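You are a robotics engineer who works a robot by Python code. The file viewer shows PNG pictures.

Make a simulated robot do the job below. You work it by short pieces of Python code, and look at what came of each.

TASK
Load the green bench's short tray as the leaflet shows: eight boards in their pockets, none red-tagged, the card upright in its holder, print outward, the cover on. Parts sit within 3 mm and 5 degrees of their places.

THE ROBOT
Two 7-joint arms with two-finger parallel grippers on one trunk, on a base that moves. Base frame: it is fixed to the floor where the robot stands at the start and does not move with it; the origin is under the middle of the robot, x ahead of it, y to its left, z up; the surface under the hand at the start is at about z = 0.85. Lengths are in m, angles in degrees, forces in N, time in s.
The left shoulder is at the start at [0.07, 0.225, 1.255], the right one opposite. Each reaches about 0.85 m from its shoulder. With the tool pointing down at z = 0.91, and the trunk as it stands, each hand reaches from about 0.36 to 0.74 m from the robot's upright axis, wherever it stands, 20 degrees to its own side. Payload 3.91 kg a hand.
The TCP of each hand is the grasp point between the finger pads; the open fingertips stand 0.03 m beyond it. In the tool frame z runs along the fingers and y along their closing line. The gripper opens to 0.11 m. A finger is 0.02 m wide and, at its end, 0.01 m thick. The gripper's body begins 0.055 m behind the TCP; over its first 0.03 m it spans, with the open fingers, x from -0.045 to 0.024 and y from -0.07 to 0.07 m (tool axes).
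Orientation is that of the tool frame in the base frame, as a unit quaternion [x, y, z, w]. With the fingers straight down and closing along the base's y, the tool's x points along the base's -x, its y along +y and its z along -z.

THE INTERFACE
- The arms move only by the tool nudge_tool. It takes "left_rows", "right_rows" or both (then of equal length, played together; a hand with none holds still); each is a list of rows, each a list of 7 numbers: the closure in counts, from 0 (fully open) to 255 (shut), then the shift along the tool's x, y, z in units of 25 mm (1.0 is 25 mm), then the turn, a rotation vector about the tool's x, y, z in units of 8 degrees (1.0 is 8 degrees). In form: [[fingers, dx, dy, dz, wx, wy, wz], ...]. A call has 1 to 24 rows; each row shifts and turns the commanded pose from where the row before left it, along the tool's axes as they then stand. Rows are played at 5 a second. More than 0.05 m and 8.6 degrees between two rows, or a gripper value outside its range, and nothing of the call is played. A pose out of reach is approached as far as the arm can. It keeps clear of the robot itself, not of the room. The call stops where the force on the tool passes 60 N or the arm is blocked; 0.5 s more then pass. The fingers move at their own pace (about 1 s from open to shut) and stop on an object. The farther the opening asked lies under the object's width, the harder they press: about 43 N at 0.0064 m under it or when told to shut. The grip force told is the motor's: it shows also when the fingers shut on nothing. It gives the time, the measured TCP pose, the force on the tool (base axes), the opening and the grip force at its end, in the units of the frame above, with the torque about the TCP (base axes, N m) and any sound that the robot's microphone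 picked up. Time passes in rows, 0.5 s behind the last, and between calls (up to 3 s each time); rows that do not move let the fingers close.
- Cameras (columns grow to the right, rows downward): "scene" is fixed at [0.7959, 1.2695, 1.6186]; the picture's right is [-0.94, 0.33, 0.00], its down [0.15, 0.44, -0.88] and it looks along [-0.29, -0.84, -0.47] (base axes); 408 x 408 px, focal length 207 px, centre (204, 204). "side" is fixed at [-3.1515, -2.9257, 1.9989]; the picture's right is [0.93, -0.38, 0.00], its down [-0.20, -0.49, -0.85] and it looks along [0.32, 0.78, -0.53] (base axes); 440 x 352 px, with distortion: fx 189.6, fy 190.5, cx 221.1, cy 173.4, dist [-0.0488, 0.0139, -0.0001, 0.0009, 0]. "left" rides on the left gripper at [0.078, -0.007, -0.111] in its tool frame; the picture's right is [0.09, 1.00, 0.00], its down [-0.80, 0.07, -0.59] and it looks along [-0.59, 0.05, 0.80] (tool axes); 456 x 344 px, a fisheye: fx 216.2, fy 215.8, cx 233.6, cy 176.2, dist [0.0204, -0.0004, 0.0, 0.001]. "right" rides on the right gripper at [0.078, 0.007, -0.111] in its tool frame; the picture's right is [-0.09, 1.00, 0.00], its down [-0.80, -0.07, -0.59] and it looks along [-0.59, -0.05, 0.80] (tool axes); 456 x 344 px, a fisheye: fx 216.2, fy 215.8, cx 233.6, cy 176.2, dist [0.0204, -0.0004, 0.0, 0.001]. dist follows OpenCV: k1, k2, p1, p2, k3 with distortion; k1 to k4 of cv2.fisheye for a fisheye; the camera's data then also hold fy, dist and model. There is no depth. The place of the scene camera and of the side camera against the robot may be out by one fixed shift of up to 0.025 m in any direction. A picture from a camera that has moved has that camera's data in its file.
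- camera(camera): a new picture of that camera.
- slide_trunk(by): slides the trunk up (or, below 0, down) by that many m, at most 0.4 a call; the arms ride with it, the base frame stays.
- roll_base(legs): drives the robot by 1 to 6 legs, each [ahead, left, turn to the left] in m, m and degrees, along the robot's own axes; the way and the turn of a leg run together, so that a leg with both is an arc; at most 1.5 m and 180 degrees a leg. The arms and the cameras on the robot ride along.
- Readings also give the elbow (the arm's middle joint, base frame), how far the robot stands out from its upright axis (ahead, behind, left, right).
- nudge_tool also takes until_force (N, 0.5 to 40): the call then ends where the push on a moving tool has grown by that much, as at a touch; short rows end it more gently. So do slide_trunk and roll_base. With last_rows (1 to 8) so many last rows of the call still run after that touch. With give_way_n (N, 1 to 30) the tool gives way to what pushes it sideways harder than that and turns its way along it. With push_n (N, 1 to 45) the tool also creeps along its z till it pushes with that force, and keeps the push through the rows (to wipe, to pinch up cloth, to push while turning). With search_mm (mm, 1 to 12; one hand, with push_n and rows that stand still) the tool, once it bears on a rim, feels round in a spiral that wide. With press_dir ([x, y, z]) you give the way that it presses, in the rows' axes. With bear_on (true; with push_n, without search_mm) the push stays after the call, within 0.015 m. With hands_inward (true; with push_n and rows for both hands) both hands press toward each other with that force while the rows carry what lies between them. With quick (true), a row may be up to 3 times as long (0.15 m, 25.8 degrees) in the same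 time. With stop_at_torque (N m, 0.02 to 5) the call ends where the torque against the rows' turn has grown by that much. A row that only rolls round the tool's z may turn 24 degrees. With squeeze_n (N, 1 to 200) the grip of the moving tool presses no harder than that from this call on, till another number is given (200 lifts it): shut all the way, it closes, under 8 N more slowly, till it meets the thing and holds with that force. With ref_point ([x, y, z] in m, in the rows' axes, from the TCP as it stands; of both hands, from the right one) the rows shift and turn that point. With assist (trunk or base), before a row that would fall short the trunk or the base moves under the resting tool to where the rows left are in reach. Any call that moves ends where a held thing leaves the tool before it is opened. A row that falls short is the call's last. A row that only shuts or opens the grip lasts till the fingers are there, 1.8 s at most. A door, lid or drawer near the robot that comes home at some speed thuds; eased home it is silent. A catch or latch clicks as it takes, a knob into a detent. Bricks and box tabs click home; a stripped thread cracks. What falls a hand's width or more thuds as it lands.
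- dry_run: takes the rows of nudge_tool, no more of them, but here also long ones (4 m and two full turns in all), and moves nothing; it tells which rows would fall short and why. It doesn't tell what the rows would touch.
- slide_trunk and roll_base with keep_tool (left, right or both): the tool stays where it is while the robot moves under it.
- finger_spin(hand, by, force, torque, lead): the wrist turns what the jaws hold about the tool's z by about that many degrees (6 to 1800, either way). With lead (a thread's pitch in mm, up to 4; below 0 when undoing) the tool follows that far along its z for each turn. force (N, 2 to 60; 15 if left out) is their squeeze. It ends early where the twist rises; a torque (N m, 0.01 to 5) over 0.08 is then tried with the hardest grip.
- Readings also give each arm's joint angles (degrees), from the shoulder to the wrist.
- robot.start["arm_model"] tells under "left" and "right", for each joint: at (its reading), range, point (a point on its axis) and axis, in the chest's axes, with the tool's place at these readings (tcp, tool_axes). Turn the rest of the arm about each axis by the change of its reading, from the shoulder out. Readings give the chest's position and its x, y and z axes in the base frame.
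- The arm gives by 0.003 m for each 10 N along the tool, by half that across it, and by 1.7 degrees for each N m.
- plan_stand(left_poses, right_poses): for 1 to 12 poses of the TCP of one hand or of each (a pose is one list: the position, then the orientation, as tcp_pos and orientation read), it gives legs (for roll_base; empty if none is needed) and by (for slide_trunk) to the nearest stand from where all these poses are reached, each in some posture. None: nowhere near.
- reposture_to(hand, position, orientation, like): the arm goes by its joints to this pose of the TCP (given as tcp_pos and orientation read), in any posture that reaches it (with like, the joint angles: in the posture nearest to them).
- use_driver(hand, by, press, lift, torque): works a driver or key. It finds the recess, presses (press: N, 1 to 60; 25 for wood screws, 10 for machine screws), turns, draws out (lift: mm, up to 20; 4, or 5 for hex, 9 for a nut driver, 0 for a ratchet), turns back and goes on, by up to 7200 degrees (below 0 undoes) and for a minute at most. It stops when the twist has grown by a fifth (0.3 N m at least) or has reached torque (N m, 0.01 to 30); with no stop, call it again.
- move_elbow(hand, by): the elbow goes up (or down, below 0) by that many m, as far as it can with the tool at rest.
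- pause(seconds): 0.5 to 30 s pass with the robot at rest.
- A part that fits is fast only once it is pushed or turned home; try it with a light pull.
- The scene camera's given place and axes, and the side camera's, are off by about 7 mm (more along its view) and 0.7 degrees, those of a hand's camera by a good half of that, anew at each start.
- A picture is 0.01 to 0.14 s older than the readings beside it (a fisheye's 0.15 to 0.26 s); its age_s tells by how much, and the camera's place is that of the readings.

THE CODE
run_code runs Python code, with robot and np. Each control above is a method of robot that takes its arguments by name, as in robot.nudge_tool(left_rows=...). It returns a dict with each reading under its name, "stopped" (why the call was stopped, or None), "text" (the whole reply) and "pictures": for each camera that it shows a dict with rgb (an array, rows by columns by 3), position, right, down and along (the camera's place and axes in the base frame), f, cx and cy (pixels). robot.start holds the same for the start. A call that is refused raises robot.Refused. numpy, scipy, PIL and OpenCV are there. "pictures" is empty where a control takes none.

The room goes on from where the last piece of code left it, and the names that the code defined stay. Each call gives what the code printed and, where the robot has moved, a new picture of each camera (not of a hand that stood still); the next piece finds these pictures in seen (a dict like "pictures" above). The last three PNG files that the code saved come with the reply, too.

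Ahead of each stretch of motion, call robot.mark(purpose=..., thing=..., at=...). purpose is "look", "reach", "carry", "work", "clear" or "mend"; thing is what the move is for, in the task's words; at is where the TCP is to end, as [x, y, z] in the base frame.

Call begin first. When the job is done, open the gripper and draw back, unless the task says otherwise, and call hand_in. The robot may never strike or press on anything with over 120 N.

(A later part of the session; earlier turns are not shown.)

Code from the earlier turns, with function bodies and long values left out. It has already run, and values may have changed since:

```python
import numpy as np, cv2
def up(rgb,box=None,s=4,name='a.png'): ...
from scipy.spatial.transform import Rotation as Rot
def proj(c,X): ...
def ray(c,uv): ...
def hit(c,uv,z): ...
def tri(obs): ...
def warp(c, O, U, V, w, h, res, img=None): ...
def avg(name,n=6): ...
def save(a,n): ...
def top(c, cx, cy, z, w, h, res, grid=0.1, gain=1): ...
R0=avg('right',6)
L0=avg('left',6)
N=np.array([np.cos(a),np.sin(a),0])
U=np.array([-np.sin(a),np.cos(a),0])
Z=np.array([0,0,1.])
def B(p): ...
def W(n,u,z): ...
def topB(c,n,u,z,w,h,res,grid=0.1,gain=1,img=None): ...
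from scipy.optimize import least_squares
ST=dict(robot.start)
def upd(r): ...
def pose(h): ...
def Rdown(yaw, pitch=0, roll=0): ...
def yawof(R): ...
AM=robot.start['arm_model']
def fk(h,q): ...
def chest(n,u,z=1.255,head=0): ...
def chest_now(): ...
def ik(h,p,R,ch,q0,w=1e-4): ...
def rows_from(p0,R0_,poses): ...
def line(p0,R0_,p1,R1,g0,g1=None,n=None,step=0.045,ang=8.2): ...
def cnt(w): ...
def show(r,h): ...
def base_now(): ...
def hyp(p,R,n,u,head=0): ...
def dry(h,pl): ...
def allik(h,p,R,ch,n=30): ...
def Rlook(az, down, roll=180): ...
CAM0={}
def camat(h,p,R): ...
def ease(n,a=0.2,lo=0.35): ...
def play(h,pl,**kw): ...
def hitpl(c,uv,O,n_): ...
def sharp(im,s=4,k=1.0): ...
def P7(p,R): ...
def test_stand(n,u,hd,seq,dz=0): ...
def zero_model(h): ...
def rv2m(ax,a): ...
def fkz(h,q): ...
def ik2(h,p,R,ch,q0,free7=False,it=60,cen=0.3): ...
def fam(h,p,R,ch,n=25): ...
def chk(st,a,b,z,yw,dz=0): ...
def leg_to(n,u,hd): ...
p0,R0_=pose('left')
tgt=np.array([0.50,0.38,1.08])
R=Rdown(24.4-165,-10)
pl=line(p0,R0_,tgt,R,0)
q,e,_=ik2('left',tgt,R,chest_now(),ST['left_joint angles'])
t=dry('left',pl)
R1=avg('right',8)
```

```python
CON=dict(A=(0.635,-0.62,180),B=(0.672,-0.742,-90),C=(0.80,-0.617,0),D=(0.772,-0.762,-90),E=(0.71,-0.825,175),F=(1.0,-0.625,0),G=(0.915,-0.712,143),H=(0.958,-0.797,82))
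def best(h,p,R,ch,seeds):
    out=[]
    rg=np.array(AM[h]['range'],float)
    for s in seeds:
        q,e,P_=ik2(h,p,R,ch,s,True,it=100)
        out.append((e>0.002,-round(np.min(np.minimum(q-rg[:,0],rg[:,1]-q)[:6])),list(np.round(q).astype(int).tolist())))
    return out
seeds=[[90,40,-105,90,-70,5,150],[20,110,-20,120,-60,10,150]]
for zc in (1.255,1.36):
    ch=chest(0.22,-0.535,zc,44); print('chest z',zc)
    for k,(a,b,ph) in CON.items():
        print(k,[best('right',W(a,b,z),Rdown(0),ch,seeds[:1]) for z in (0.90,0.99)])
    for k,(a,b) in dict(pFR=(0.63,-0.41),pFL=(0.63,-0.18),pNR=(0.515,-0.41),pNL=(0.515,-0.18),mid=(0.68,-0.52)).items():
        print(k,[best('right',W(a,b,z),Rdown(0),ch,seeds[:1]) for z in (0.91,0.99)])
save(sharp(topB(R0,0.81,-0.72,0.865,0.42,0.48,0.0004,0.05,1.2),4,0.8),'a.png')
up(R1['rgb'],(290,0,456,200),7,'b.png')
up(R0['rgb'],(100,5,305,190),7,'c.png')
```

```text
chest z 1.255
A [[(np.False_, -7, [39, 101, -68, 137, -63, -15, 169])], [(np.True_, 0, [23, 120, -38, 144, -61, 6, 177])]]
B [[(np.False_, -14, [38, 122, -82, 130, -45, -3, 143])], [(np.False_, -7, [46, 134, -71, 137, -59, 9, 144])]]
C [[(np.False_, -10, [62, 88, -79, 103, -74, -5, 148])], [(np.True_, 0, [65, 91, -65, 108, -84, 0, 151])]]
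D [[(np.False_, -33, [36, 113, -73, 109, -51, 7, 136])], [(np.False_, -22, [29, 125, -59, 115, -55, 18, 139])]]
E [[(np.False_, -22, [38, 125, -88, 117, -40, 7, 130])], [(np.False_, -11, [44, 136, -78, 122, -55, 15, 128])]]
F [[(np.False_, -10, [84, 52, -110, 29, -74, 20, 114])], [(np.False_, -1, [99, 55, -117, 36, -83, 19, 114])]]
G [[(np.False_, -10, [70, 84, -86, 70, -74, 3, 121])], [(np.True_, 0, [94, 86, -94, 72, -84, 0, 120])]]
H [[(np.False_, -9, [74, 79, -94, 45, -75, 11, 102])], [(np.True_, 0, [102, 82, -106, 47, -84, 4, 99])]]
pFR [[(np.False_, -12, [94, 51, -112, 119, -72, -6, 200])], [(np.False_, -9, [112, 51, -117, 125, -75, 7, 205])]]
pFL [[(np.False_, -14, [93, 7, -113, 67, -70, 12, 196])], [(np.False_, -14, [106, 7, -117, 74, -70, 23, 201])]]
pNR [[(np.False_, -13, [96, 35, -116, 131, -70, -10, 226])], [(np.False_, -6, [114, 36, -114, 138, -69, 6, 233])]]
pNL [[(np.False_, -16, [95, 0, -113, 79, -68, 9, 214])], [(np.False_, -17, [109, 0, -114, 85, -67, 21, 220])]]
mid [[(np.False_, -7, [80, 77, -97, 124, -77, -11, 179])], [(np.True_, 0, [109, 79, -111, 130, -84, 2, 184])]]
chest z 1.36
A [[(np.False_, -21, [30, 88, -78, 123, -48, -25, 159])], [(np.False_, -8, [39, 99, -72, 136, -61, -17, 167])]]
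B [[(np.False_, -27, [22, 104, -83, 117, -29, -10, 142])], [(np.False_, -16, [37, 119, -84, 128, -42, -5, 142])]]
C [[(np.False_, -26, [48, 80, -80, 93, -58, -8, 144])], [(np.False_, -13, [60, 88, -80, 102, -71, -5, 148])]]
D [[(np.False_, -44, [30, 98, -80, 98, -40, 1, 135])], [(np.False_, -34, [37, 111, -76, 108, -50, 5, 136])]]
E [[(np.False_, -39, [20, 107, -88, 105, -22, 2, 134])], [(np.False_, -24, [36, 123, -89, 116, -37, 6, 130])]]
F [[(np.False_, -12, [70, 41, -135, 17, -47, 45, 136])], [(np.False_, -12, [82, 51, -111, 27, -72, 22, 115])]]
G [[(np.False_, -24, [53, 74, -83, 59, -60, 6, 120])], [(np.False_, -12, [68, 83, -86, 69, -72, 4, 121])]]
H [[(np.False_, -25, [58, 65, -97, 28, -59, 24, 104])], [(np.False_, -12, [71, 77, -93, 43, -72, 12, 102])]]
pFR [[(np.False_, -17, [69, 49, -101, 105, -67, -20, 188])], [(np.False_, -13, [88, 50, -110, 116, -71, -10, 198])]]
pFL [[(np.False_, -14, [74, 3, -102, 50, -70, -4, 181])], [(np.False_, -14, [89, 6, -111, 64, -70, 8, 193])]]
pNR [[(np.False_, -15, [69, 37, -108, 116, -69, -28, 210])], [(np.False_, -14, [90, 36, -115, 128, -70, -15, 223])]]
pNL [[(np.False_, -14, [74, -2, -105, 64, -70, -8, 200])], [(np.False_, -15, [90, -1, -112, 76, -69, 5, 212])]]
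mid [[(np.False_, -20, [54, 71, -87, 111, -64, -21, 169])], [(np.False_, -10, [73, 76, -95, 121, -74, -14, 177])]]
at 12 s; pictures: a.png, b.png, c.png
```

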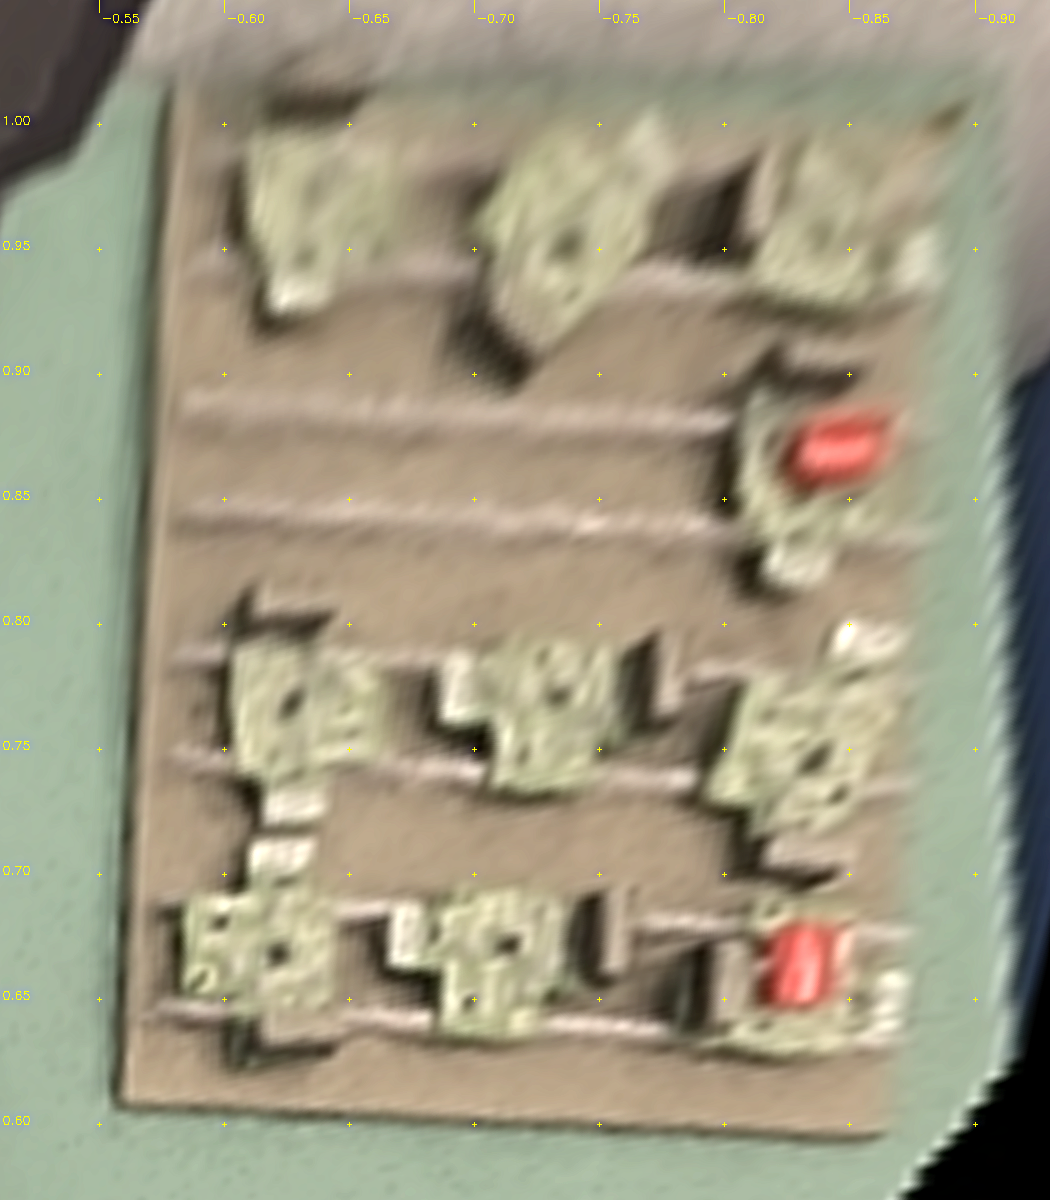

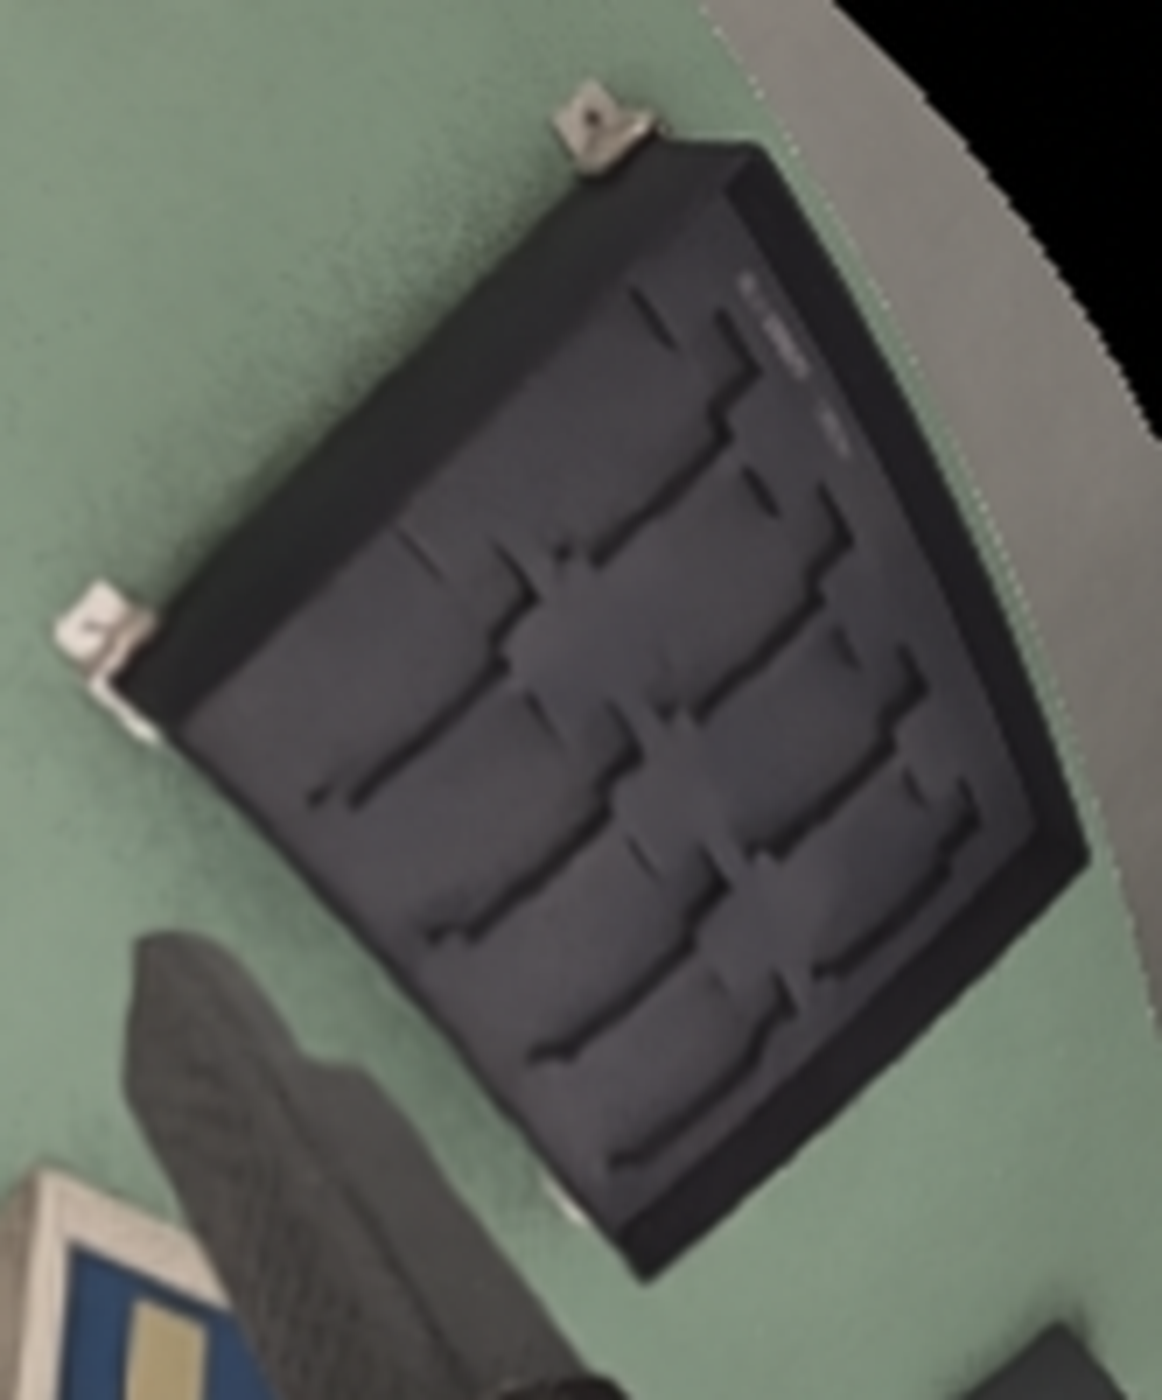

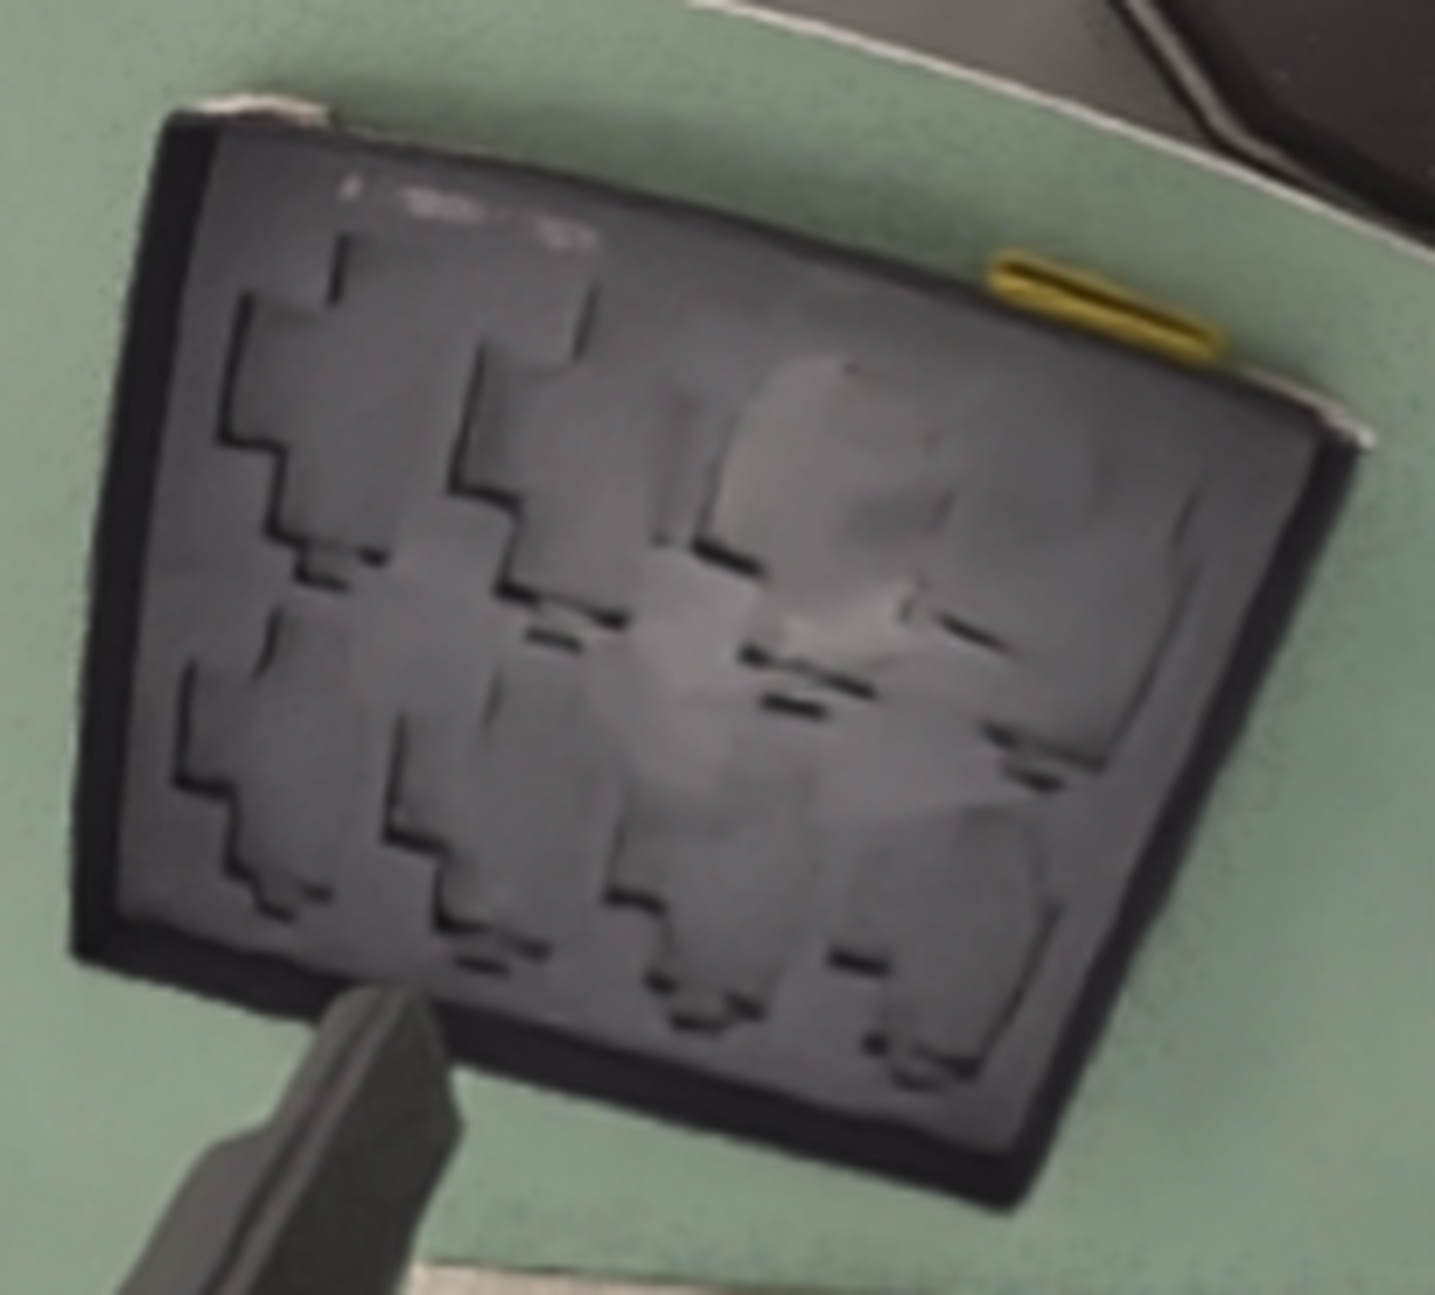

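```python
ch=chest(0.22,-0.535,1.355,44)
tgt=W(0.80,-0.625,1.0); R=Rdown(89)
q1,e,_=ik2('right',tgt,R,ch,[60,88,-80,102,-71,-5,58]); print(np.round(q1),e)
q0=np.array(ST['right_joint angles'])
for s in np.linspace(0,1,9):
    a,b,P_,J=fkz('right',q0+(q1-q0)*s); print(B(ch[0]+ch[1]@a),B(ch[1]@b[:,2]),B(ch[0]+ch[1]@P_[3]))
```

```text
[ 54.  90. -72. 104. -73.  -4.  58.] 1.5380760778896297e-16
[ 0.7263 -0.6003  1.2985] [ 3.2e-03  9.0e-04 -1.0e+00] [ 0.5501 -0.8395  1.5503]
[ 0.7513 -0.6176  1.2729] [ 0.01    0.0569 -0.9983] [ 0.5585 -0.8575  1.5243]
[ 0.7715 -0.6316  1.2408] [ 0.0125  0.0964 -0.9953] [ 0.5681 -0.8709  1.497 ]
[ 0.7868 -0.6412  1.2034] [ 0.0103  0.1194 -0.9928] [ 0.5789 -0.8794  1.4691]
[ 0.797  -0.6457  1.1625] [ 0.0042  0.1263 -0.992 ] [ 0.5909 -0.8829  1.4415]
[ 0.8025 -0.6454  1.12  ] [-0.0037  0.1172 -0.9931] [ 0.6039 -0.8815  1.415 ]
[ 0.8041 -0.6409  1.0776] [-0.0101  0.0926 -0.9957] [ 0.6176 -0.8753  1.3903]
[ 0.8027 -0.6336  1.0371] [-0.0106  0.053  -0.9985] [ 0.6318 -0.8647  1.3682]
[ 0.8   -0.625  1.   ] [ 0. -0. -1.] [ 0.6461 -0.8502  1.3493]
at 12 s; pictures: none, as the robot has not moved
```

```python
robot.mark(purpose='reach',thing='board',at=list(tgt))
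r=upd(robot.slide_trunk(by=0.10)); show(r,'right'); print(r['chest position'])
R1b=avg('right',4)
r=upd(robot.reposture_to(hand='right',position=[float(x) for x in tgt],orientation=[float(x) for x in R.as_quat()],like=[54,90,-72,104,-73,-4,58]))
show(r,'right'); print(r['text'])
R2=avg('right',6)
up(R2['rgb'],(0,0,456,230),3,'a.png')
save(sharp(topB(R2,0.83,-0.63,0.862,0.28,0.48,0.0004,0.02,1.2),4,0.6),'b.png')
```

```text
right t 14.0 B [ 0.7304 -0.5978  1.2942] yaw 43.98 z [-5.0e-04 -2.8e-03 -1.0e+00] w 0.11 gf 0.1 F [0.2, -0.3, -0.3] q [17.6, 131.3, -0.7, 121.1, -84.1, 43.7, 116.5] stop None
[-0.0201, -0.575, 1.3526]
right t 17.1 B [ 0.8009 -0.6256  1.0009] yaw 88.98 z [-0.0022 -0.0033 -1.    ] w 0.11 gf 0.0 F [-0.4, 0.0, -0.4] q [41.1, 90.5, -58.6, 104.7, -72.8, -4.1, 58.9] stop None
time: 17.1
left_tcp_pos: [0.3173, -0.0545, 1.1768]
left_orientation: [0.951, 0.297, 0.085, -0.026]
left_wrist_force: [0.3, -0.7, -1.2]
left_moment: [0.04, -0.01, -0.01]
left_width: 0.1102
left_grasp_force: 0.1
left_joint angles: [126.4, 65.3, -120.6, 100.5, -83.1, 7.2, -42.2]
left_elbow: [-0.0092, -0.0528, 1.4295]
right_tcp_pos: [0.4709, -0.9006, 1.0009]
right_orientation: [-0.534, 0.845, 0.0, -0.002]
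right_wrist_force: [-0.4, 0.0, -0.4]
right_moment: [0.02, 0.0, -0.03]
right_width: 0.11
right_grasp_force: 0.0
right_joint angles: [41.1, 90.5, -58.6, 104.7, -72.8, -4.1, 58.9]
right_elbow: [0.2362, -1.0418, 1.3516]
trunk travel left (down, up): [-0.85, 0.09]
robot x, y, heading: [-0.0231, -0.5764, 19.8]
stands out: [0.575, 0.265, 0.564, 0.584]
chest position: [-0.0194, -0.5758, 1.3535]
chest axes: [[0.9417, 0.3364, -0.0032], [-0.3364, 0.9417, 0.0004], [0.0032, 0.0007, 1.0]]
at 17 s; pictures: scene, right, left, side, a.png, b.png
```

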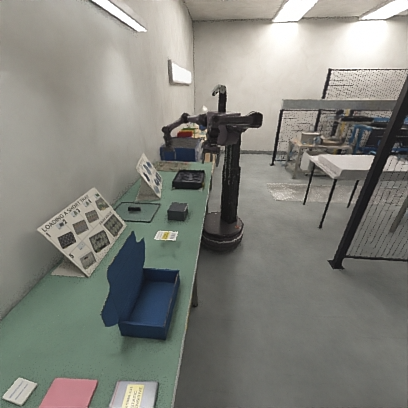

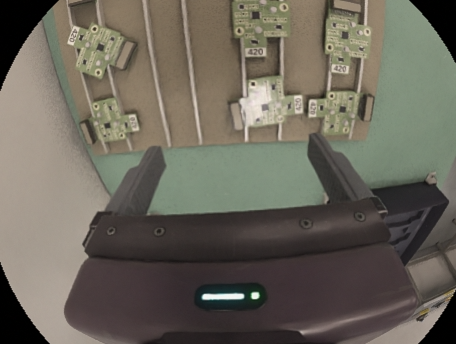

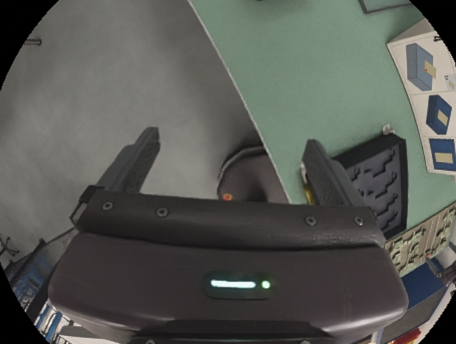

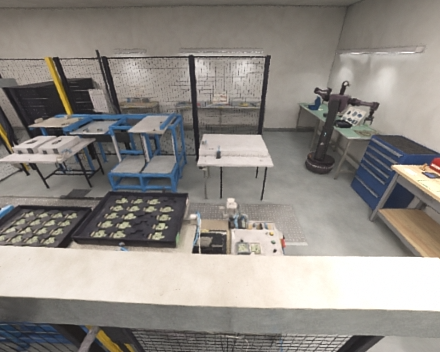

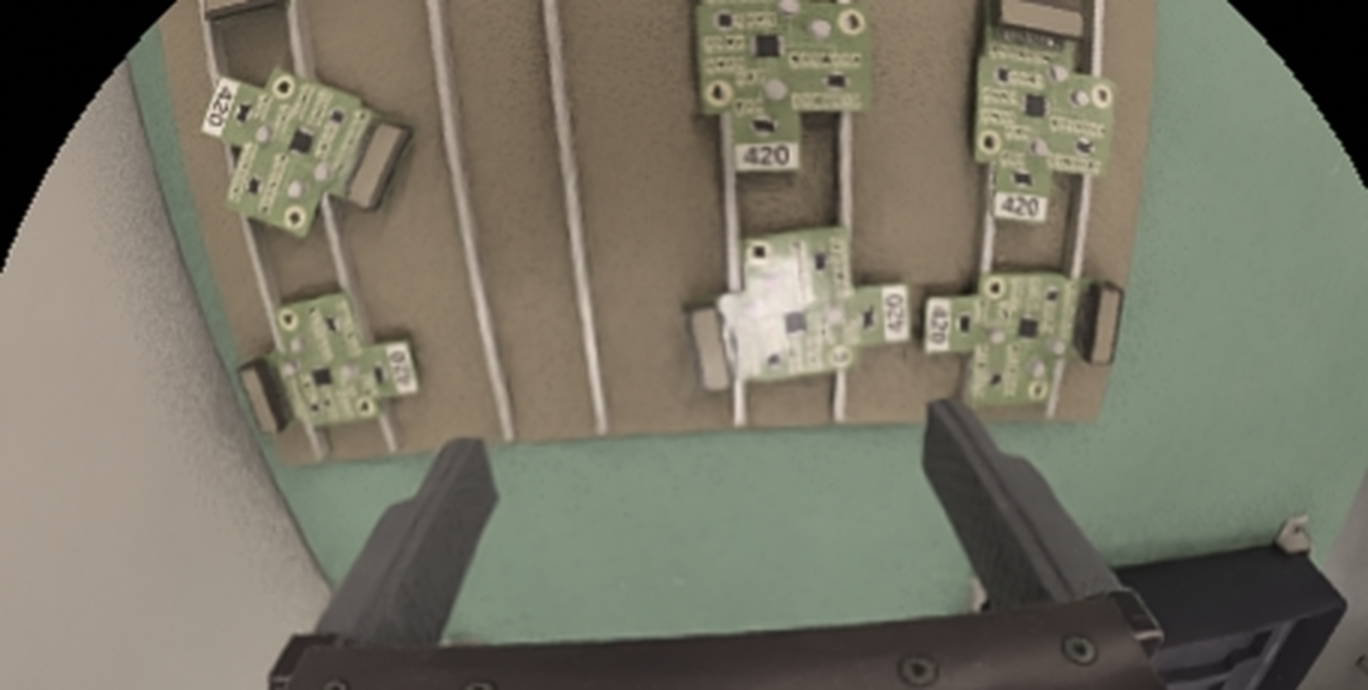

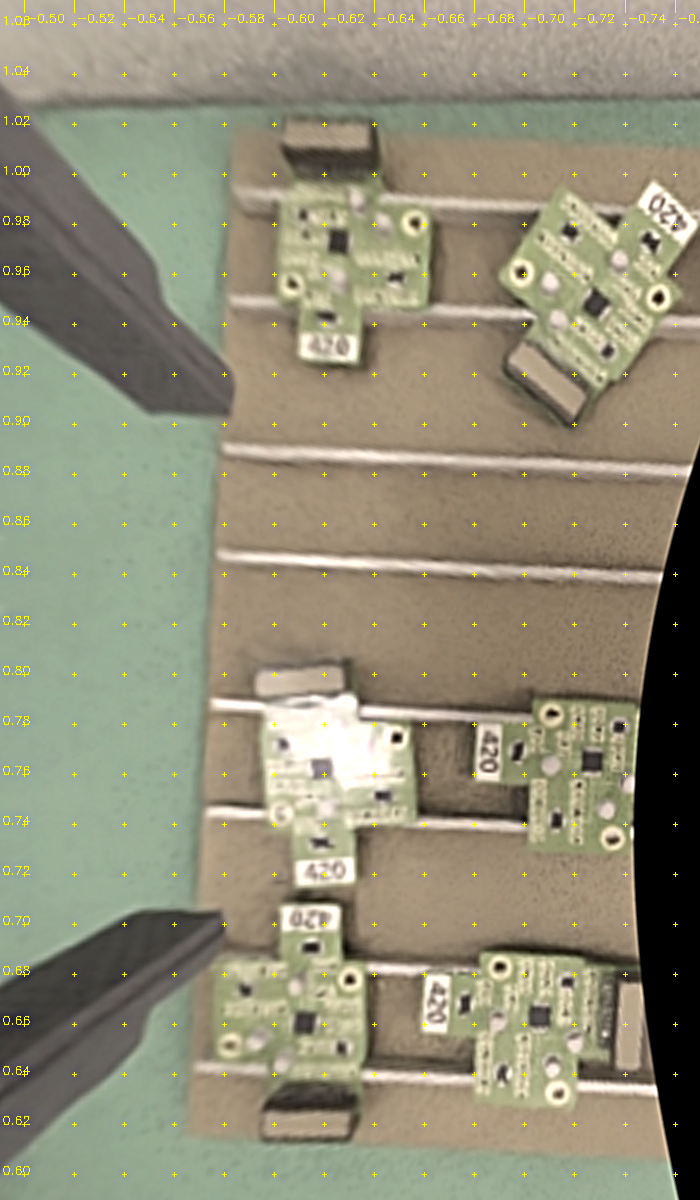

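```python
DEL={'right':np.zeros(6),'left':np.zeros(6)}
def toolpose(c,h):
    m=CAM0[h]; Rc=np.array([c['right'],c['down'],c['along']]).T; Rm=np.array([m['right'],m['down'],m['along']]).T
    R=Rot.from_matrix(Rc@np.linalg.inv(Rm)); return np.asarray(c['position'])-R.apply(m['pos']),R
def cor(c,h='right',d=None):
    d=DEL[h] if d is None else d
    if '_tp' not in c: c['_tp']=toolpose(c,h)
    p,R=c['_tp']; Rw=Rot.from_rotvec(R.apply(d[3:6])); o=dict(c)
    o['position']=np.asarray(c['position'])+R.apply(d[:3])
    for k in('right','down','along'): o[k]=Rw.apply(c[k])
    return o
def gray(a): return cv2.cvtColor(np.ascontiguousarray(a),cv2.COLOR_RGB2GRAY).astype(np.float32)
def match(ca,cb,X,size=0.03,srch=0.010,res=0.0004,blur=0.0):
    # patch round X (level plane) seen in ca, found in cb; returns pixel in cb and score
    T=gray(warp(ca,X,-U,-N,size,size,res)); I=gray(warp(cb,X,-U,-N,size+2*srch,size+2*srch,res))
    da=np.linalg.norm(X-ca['position']); db=np.linalg.norm(X-cb['position'])
    s=0.8*np.sqrt(abs(da**2-db**2))/216/res
    if s>0.3:
        if db>da: T=cv2.GaussianBlur(T,(0,0),s)
        else: I=cv2.GaussianBlur(I,(0,0),s)
    M=cv2.matchTemplate(I,T,cv2.TM_CCOEFF_NORMED); _,sc,_,(x,y)=cv2.minMaxLoc(M)
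    if not(0<x<M.shape[1]-1 and 0<y<M.shape[0]-1): return None,0
    dx=0.5*(M[y,x-1]-M[y,x+1])/(M[y,x-1]-2*M[y,x]+M[y,x+1]); dy=0.5*(M[y-1,x]-M[y+1,x])/(M[y-1,x]-2*M[y,x]+M[y+1,x])
    ox=(x+dx-(M.shape[1]-1)/2)*res; oy=(y+dy-(M.shape[0]-1)/2)*res
    return proj(cb,X-U*ox-N*oy),sc
def px2(x,y,z=0.862): return W(1.07-0.0004*y,-0.49-0.0004*x,z)
feat=[px2(*p) for p in [(345,270),(330,340),(600,290),(660,225),(322,830),(570,770),(495,755),(300,1000),(310,930),(530,1030),(445,1005)]]
feat+=[hit(R2,proj(R2,px2(*p)),0.853) for p in [(190,1135),(236,124),(222,450),(217,555)]]+[hit(R2,(431,177.5),0.853)]
VIEWS={'R0':R0,'R1':R1,'R1b':R1b,'R2':R2}
OBS=[]
for i,X in enumerate(feat):
    o=[('R2',proj(R2,X))]
    for k in('R0','R1','R1b'):
        uv,sc=match(R2,VIEWS[k],X,0.028 if i<11 else 0.02,0.012)
        if uv is not None and sc>0.7: o.append((k,uv))
        print(i,k,round(sc,2),None if uv is None else np.round((B(hit(VIEWS[k],uv,X[2]))-B(X))*1000,1),end=' | ')
    print(); OBS.append(o)
```

```text
0 R0 0 None | 0 R1 0.66 [ -2.6 -10.7   0. ] | 0 R1b 0.93 [-0.6 -3.1  0. ] | 
1 R0 0 None | 1 R1 0.89 [ 1.9 -4.5  0. ] | 1 R1b 0.85 [ 0.7 -3.5  0. ] | 
2 R0 0 None | 2 R1 0.94 [ 1.7 -3.   0. ] | 2 R1b 0.9 [-0.7 -1.   0. ] | 
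3 R0 0 None | 3 R1 0.91 [ 0.9 -1.9  0. ] | 3 R1b 0.85 [-1.7  0.3  0. ] | 
4 R0 0.68 [  8.9 -11.1   0. ] | 4 R1 0.89 [ 5.8 -4.4  0. ] | 4 R1b 0.87 [ 4.4 -2.   0. ] | 
5 R0 0.91 [ 8.  -9.1  0. ] | 5 R1 0.92 [ 5.3 -2.4  0. ] | 5 R1b 0.95 [3.7 0.3 0. ] | 
6 R0 0.84 [ 8.2 -9.9  0. ] | 6 R1 0.89 [ 5.4 -3.2  0. ] | 6 R1b 0.84 [ 3.7 -0.7  0. ] | 
7 R0 0 None | 7 R1 0.85 [ 7.  -5.3  0. ] | 7 R1b 0.89 [ 6.  -3.2  0. ] | 
8 R0 0 None | 8 R1 0.93 [ 6.3 -4.8  0. ] | 8 R1b 0.92 [ 5.  -2.6  0. ] | 
9 R0 0.93 [ 10.2 -10.    0. ] | 9 R1 0.88 [ 7.6 -2.9  0. ] | 9 R1b 0.88 [ 5.5 -0.3  0. ] | 
10 R0 0.83 [  9.8 -10.5   0. ] | 10 R1 0.89 [ 7.1 -3.9  0. ] | 10 R1b 0.88 [ 5.2 -1.4  0. ] | 
11 R0 0.8 [-11.5  -1.4   0. ] | 11 R1 0.82 [ -3.2 -10.9   0. ] | 11 R1b 0 None | 
12 R0 0.44 [-0.2  7.6  0. ] | 12 R1 0 None | 12 R1b 0 None | 
13 R0 0 None | 13 R1 0 None | 13 R1b 0.55 [ -0.4 -11.6   0. ] | 
14 R0 0.46 [-10.5  -5.3   0. ] | 14 R1 0.77 [ 3.7 -5.2  0. ] | 14 R1b 0.77 [ 2.5 -3.1  0. ] | 
15 R0 0 None | 15 R1 0.67 [ 4.9 -3.5  0. ] | 15 R1b 0.59 [ 4.  -0.3  0. ] |
at 17 s; pictures: none, as the robot has not moved
```

```python
def vcam(k,d,pv=None,h='right'):
    c=cor(VIEWS[k],h,d)
    if pv is not None:
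        p,_=VIEWS[k]['_tp']; Rw=Rot.from_rotvec(pv[3:]); c['position']=p+Rw.apply(c['position']-p)+pv[:3]
        for a in('right','down','along'): c[a]=Rw.apply(c[a])
    return c
def BA(OBS,extra=None,sp=0.0005,sr=0.1,spx=0.25,verbose=True):
    OBS=[o for o in OBS if len(o)>1]; ks=sorted({k for o in OBS for k,_ in o})
    X0=np.array([tri([(cor(VIEWS[k]),uv) for k,uv in o])[0] for o in OBS])
    idx={k:[(i,uv) for i,o in enumerate(OBS) for kk,uv in o if kk==k] for k in ks}
    def f(x):
        d=x[:6]; pv=x[6:6+6*len(ks)].reshape(-1,6); X=x[6+6*len(ks):].reshape(-1,3); r=[]
        for j,k in enumerate(ks):
            c=vcam(k,d,pv[j]); ii=[i for i,_ in idx[k]]
            r.append(((proj(c,X[ii])-np.array([uv for _,uv in idx[k]]))/spx).ravel())
        r=np.concatenate(r); r=np.sign(r)*np.sqrt(2*2*(np.sqrt(4+r*r)-2))
        out=[r,d[:3]/0.004,d[3:]/np.radians(0.4),(pv[:,:3]/sp).ravel(),(pv[:,3:]/np.radians(sr)).ravel()]
        if extra: out.append(extra(d,X))
        return np.concatenate(out)
    x0=np.r_[DEL['right'],np.zeros(6*len(ks)),X0.ravel()]
    s=least_squares(f,x0,x_scale=0.001); x=s.x
    C=np.linalg.inv(s.jac.T@s.jac); sd=np.sqrt(np.diag(C))
    n=2*sum(len(o) for o in OBS)
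    print('d mm',np.round(x[:3]*1000,2),'+-',np.round(sd[:3]*1000,2),'deg',np.round(np.degrees(x[3:6]),2),'+-',np.round(np.degrees(sd[3:6]),2),'rms px',np.round(np.sqrt(np.mean(s.fun[:n]**2))*spx,2))
    PV={k:x[6+6*j:12+6*j] for j,k in enumerate(ks)}
    if verbose:
        for k in ks: print(k,np.round(PV[k][:3]*1000,2),np.round(np.degrees(PV[k][3:]),2))
    return x[:6],PV,x[6+6*len(ks):].reshape(-1,3)
good=[o for i,o in enumerate(OBS) if i<11 or i==14]
d,PV,X=BA(good); DEL['right']=d; print(B(X))
for it in range(2):
    C={k:vcam(k,d,PV[k]) for k in VIEWS}
    zb=np.median(X[:11,2]); OBS=[]
    for i,X_ in enumerate(feat):
        z=zb if i<11 else zb-0.008
        uv2=proj(R2,X_); Xc=hit(C['R2'],uv2,z); o=[('R2',uv2)]
        for k in('R0','R1','R1b'):
            uv,sc=match(C['R2'],C[k],Xc,0.028 if i<11 else 0.02,0.005)
            if uv is not None and sc>0.78: o.append((k,uv))
        OBS.append(o)
    for (a,b) in [(0.75,-0.835),(0.78,-0.84),(0.825,-0.825),(0.955,-0.835),(0.945,-0.865)]:
        Xc=W(a,b,zb); o=[('R1',proj(C['R1'],Xc))]
        for k in('R0','R1b'):
            uv,sc=match(C['R1'],C[k],Xc,0.03,0.006)
            if uv is not None and sc>0.78: o.append((k,uv))
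        OBS.append(o)
    OBS.append([('R0',(100+72/7,5+957/7)),('R1',(290+170/7,735/7))][:1])
    OBS.append([('R0',(100+1012/7,5+1215/7)),('R1',(290+645/7,1283/7))])
    print([len(o) for o in OBS])
    d,PV,X=BA(OBS); DEL['right']=d
print(B(X))
```

```text
d mm [3.45 1.66 0.13] +- [1.89 2.13 4.  ] deg [ 0.26  0.06 -0.18] +- [0.18 0.22 0.18] rms px 0.08
R0 [ 0.03 -0.01 -0.01] [-0.   -0.01  0.  ]
R1 [-0.13  0.48  0.31] [ 0.07 -0.01 -0.05]
R1b [ 0.07 -0.4  -0.21] [-0.1   0.01  0.06]
R2 [ 0.04 -0.07 -0.09] [ 0.01  0.   -0.  ]
[[ 0.9533 -0.6347  0.874 ]
 [ 0.927  -0.6288  0.873 ]
 [ 0.9444 -0.7318  0.8764]
 [ 0.9698 -0.7545  0.8754]
 [ 0.7392 -0.6257  0.8707]
 [ 0.7626 -0.7211  0.8708]
 [ 0.7683 -0.6923  0.871 ]
 [ 0.6739 -0.618   0.8712]
 [ 0.7006 -0.6213  0.8705]
 [ 0.6624 -0.7061  0.8706]
 [ 0.6718 -0.6734  0.8703]
 [ 0.8471 -0.5804  0.8621]]
[2, 4, 4, 3, 3, 4, 4, 4, 4, 4, 4, 1, 2, 1, 1, 1, 3, 2, 2, 3, 3, 1, 2]
d mm [2.74 1.19 0.17] +- [1.87 1.91 4.  ] deg [ 0.15  0.07 -0.14] +- [0.14 0.2  0.17] rms px 0.11
R0 [ 0.04 -0.1  -0.13] [-0.02  0.01  0.05]
R1 [-0.2   0.57  0.69] [ 0.1  -0.   -0.11]
R1b [ 0.09 -0.39 -0.23] [-0.07  0.02  0.1 ]
R2 [ 0.06 -0.08 -0.33] [ 0.   -0.03 -0.03]
[2, 4, 4, 3, 3, 4, 4, 4, 4, 4, 4, 1, 2, 1, 1, 1, 3, 2, 2, 3, 3, 1, 2]
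d mm [2.79 1.21 0.17] +- [1.87 1.91 4.  ] deg [ 0.15  0.07 -0.14] +- [0.14 0.2  0.17] rms px 0.12
R0 [ 0.04 -0.11 -0.14] [-0.02  0.01  0.05]
R1 [-0.21  0.58  0.7 ] [ 0.1  -0.   -0.11]
R1b [ 0.1  -0.39 -0.23] [-0.07  0.02  0.11]
R2 [ 0.06 -0.09 -0.33] [ 0.01 -0.03 -0.03]
[[ 0.9544 -0.6337  0.8718]
 [ 0.9279 -0.6279  0.8711]
 [ 0.946  -0.7316  0.8734]
 [ 0.9687 -0.7537  0.8762]
 [ 0.7392 -0.6249  0.87  ]
 [ 0.7625 -0.7204  0.8701]
 [ 0.7682 -0.6915  0.8697]
 [ 0.6735 -0.6168  0.8698]
 [ 0.7005 -0.6204  0.8698]
 [ 0.6624 -0.7052  0.8703]
 [ 0.6716 -0.6725  0.8697]
 [ 1.0216 -0.5865  0.8605]
 [ 0.7491 -0.8335  0.8743]
 [ 0.777  -0.8353  0.8812]
 [ 0.8266 -0.827   0.8654]
 [ 0.9538 -0.8346  0.8721]
 [ 0.9443 -0.8647  0.8714]
 [ 0.6529 -0.1396  0.9145]]
at 17 s; pictures: none, as the robot has not moved
```

```python
C={k:vcam(k,d,PV[k]) for k in VIEWS}
def loc(c,O,yaw,w,h,res,grid=0.01,gain=1.2,sh=0.6):
    # picture up = board's +y (yaw from +n toward +u), right = board's +x
    a_=np.radians(yaw); ey=N*np.cos(a_)+U*np.sin(a_); ex=np.cross(ey,Z)
    im=warp(c,O,ex,-ey,w,h,res)
    if sh: im=sharp(im,0.0012/res,sh)
    im=np.ascontiguousarray(np.clip(im*float(gain),0,255).astype(np.uint8))
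    if grid:
        for x in np.arange(-np.floor(w/2/grid)*grid,w/2,grid):
            for y in np.arange(-np.floor(h/2/grid)*grid,h/2,grid):
                o=abs(x)<1e-6 and abs(y)<1e-6
                cv2.drawMarker(im,(int(round((x+w/2)/res-.5)),int(round((h/2-y)/res-.5))),(255,0,0) if o else (255,255,0),0,9 if o else 3)
    return im
chips={k:hit(C['R2'],proj(R2,px2(*p)),0.870) for k,p in dict(F=(338,241),G=(596,304),C=(322,768),D=(592,761),A=(305,1022),B=(540,1017)).items()}
print({k:B(v) for k,v in chips.items()})
ya=dict(F=-2,G=143,C=2,D=-91,A=179,B=-91)
save(np.vstack([np.hstack([loc(C['R2'],chips[k],ya[k],0.09,0.12,0.0002) for k in r_]) for r_ in ('ABC','DFG')]),'a.png')
save(np.vstack([np.hstack([loc(C[v],chips[k],ya[k],0.09,0.12,0.0002) for v in ('R0','R1','R1b')]) for k in 'AC']),'b.png')
```

```text
{'F': array([ 0.967 , -0.6304,  0.87  ]), 'G': array([ 0.9428, -0.7303,  0.87  ]), 'C': array([ 0.7631, -0.6248,  0.87  ]), 'D': array([ 0.766 , -0.7291,  0.87  ]), 'A': array([ 0.6652, -0.6186,  0.87  ]), 'B': array([ 0.6672, -0.7092,  0.87  ])}
at 17 s; pictures: a.png, b.png
```

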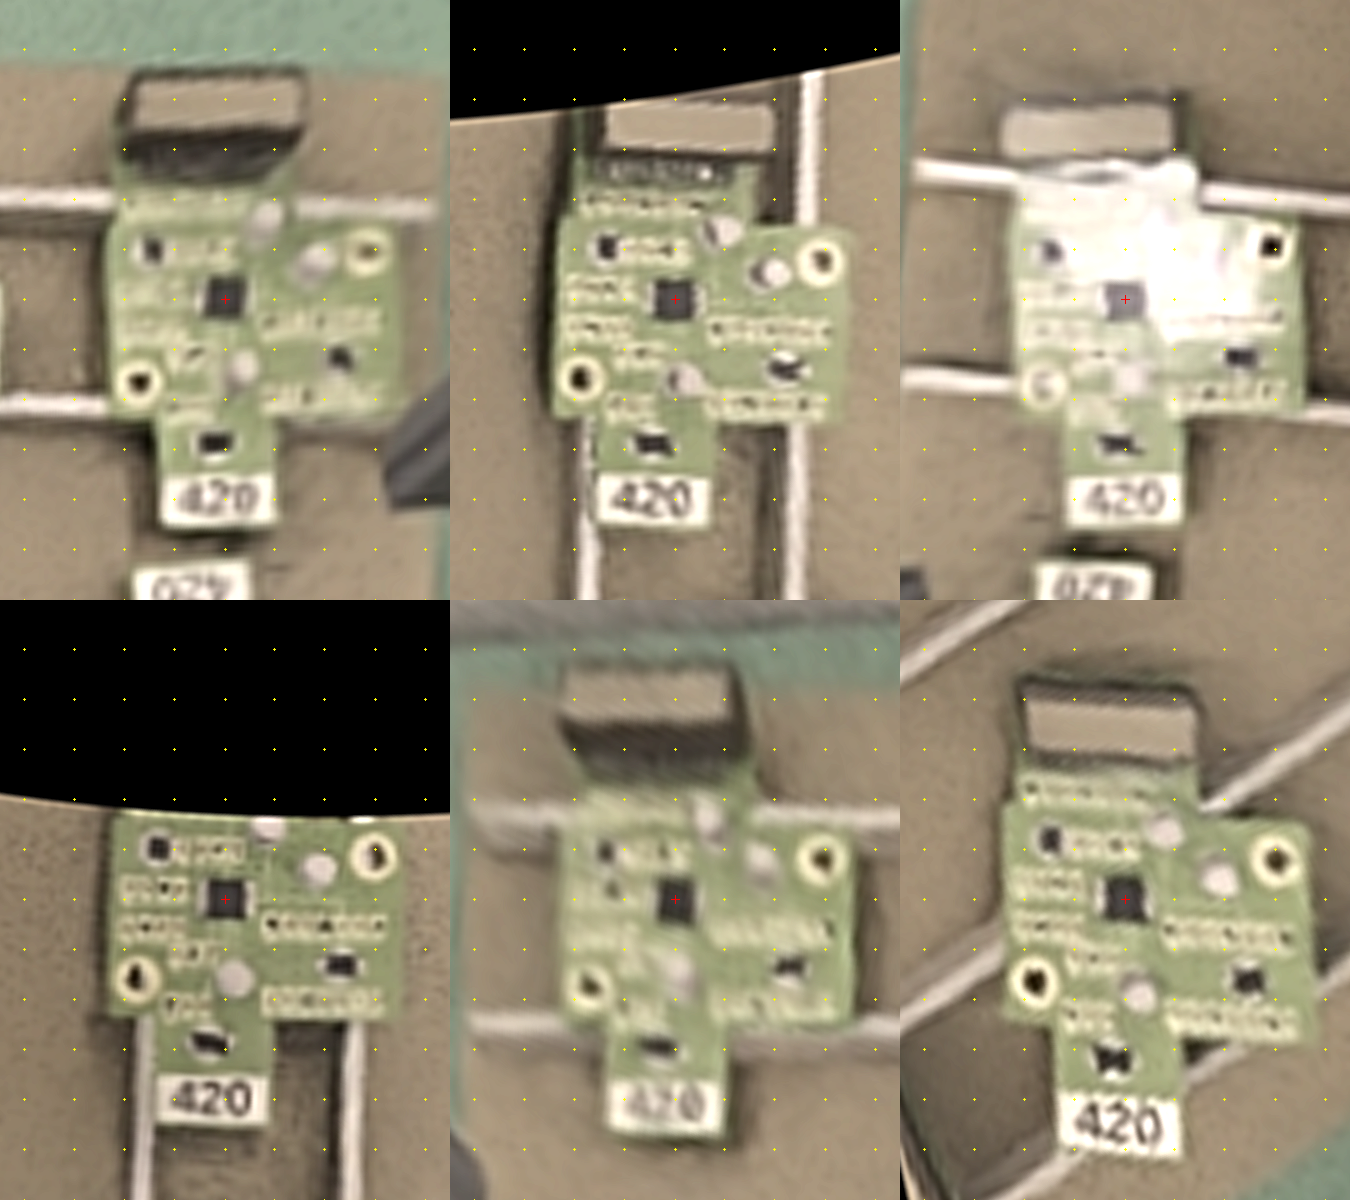

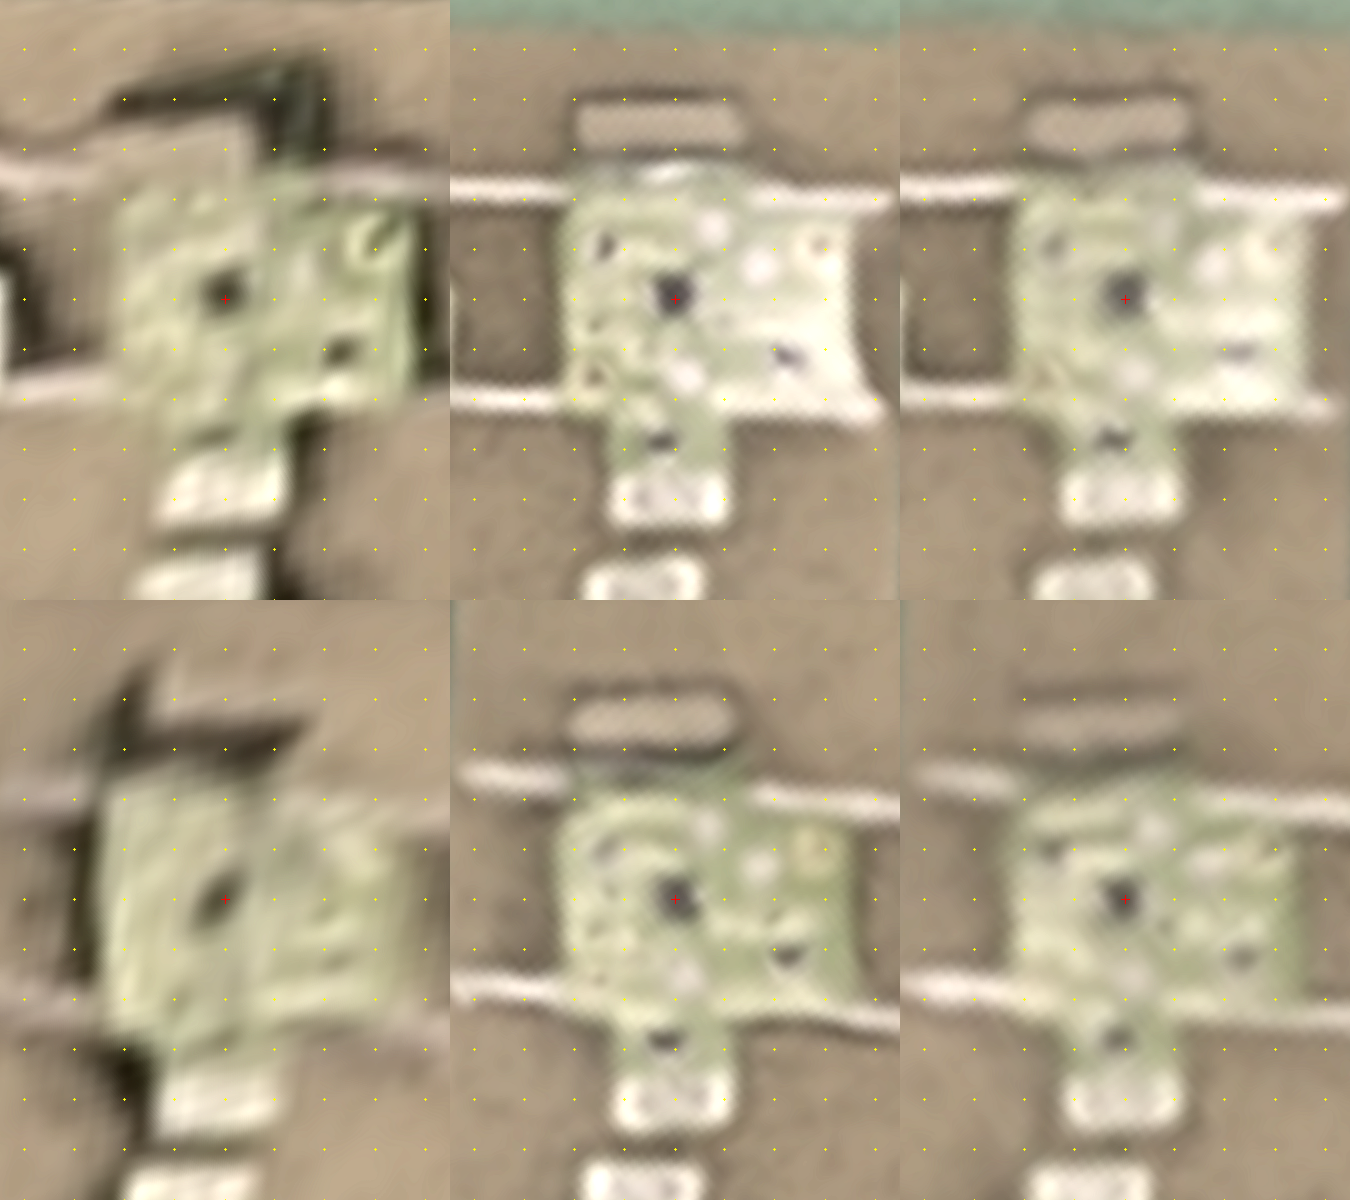

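```python
def bax(yaw):
    a_=np.radians(yaw); ey=N*np.cos(a_)+U*np.sin(a_); return np.cross(ey,Z),ey
def bp(k,x,y): ex,ey=bax(ya[k]); return chips[k]+ex*x+ey*y
for k,ob in dict(A=[('R2',-0.0016,0.0392),('R1',-0.0027,0.0348),('R1b',-0.003,0.035),('R0',-0.0108,0.0315)],C=[('R2',-0.0078,0.0337),('R1',-0.0043,0.0358),('R1b',-0.004,0.0353)]).items():
    X_,e=tri([(C[v],proj(C[v],bp(k,x,y))) for v,x,y in ob]); ex,ey=bax(ya[k]); print(k,B(X_),(X_-chips[k])@ex,(X_-chips[k])@ey,e)
g=lambda im: np.clip((im.astype(float)-20)*2.2,0,255).astype(np.uint8)
ims=[topB(C[v],0.525,-0.30,0.885,0.36,0.30,0.0005,0.02,img=g(C[v]['rgb'])) for v in('R0','R1','R1b')]+[topB(L0,0.525,-0.30,0.885,0.36,0.30,0.0005,0.02,img=g(L0['rgb']))]
save(np.vstack([np.hstack(ims[:2]),np.hstack(ims[2:])]),'a.png')
```

```text
A [ 0.6304 -0.6218  0.877 ] -0.0038156250486488736 0.03472941976628431 [array([0.2, 0.2]), array([-0.1, -0.4]), array([-0.1, -0.2]), array([0.3, 0.4])]
C [ 0.7959 -0.62    0.8802] -0.0037165436387502967 0.032950980822132395 [array([ 0.3, -0.3]), array([-0. ,  0.1]), array([0. , 0.1])]
at 17 s; pictures: a.png
```

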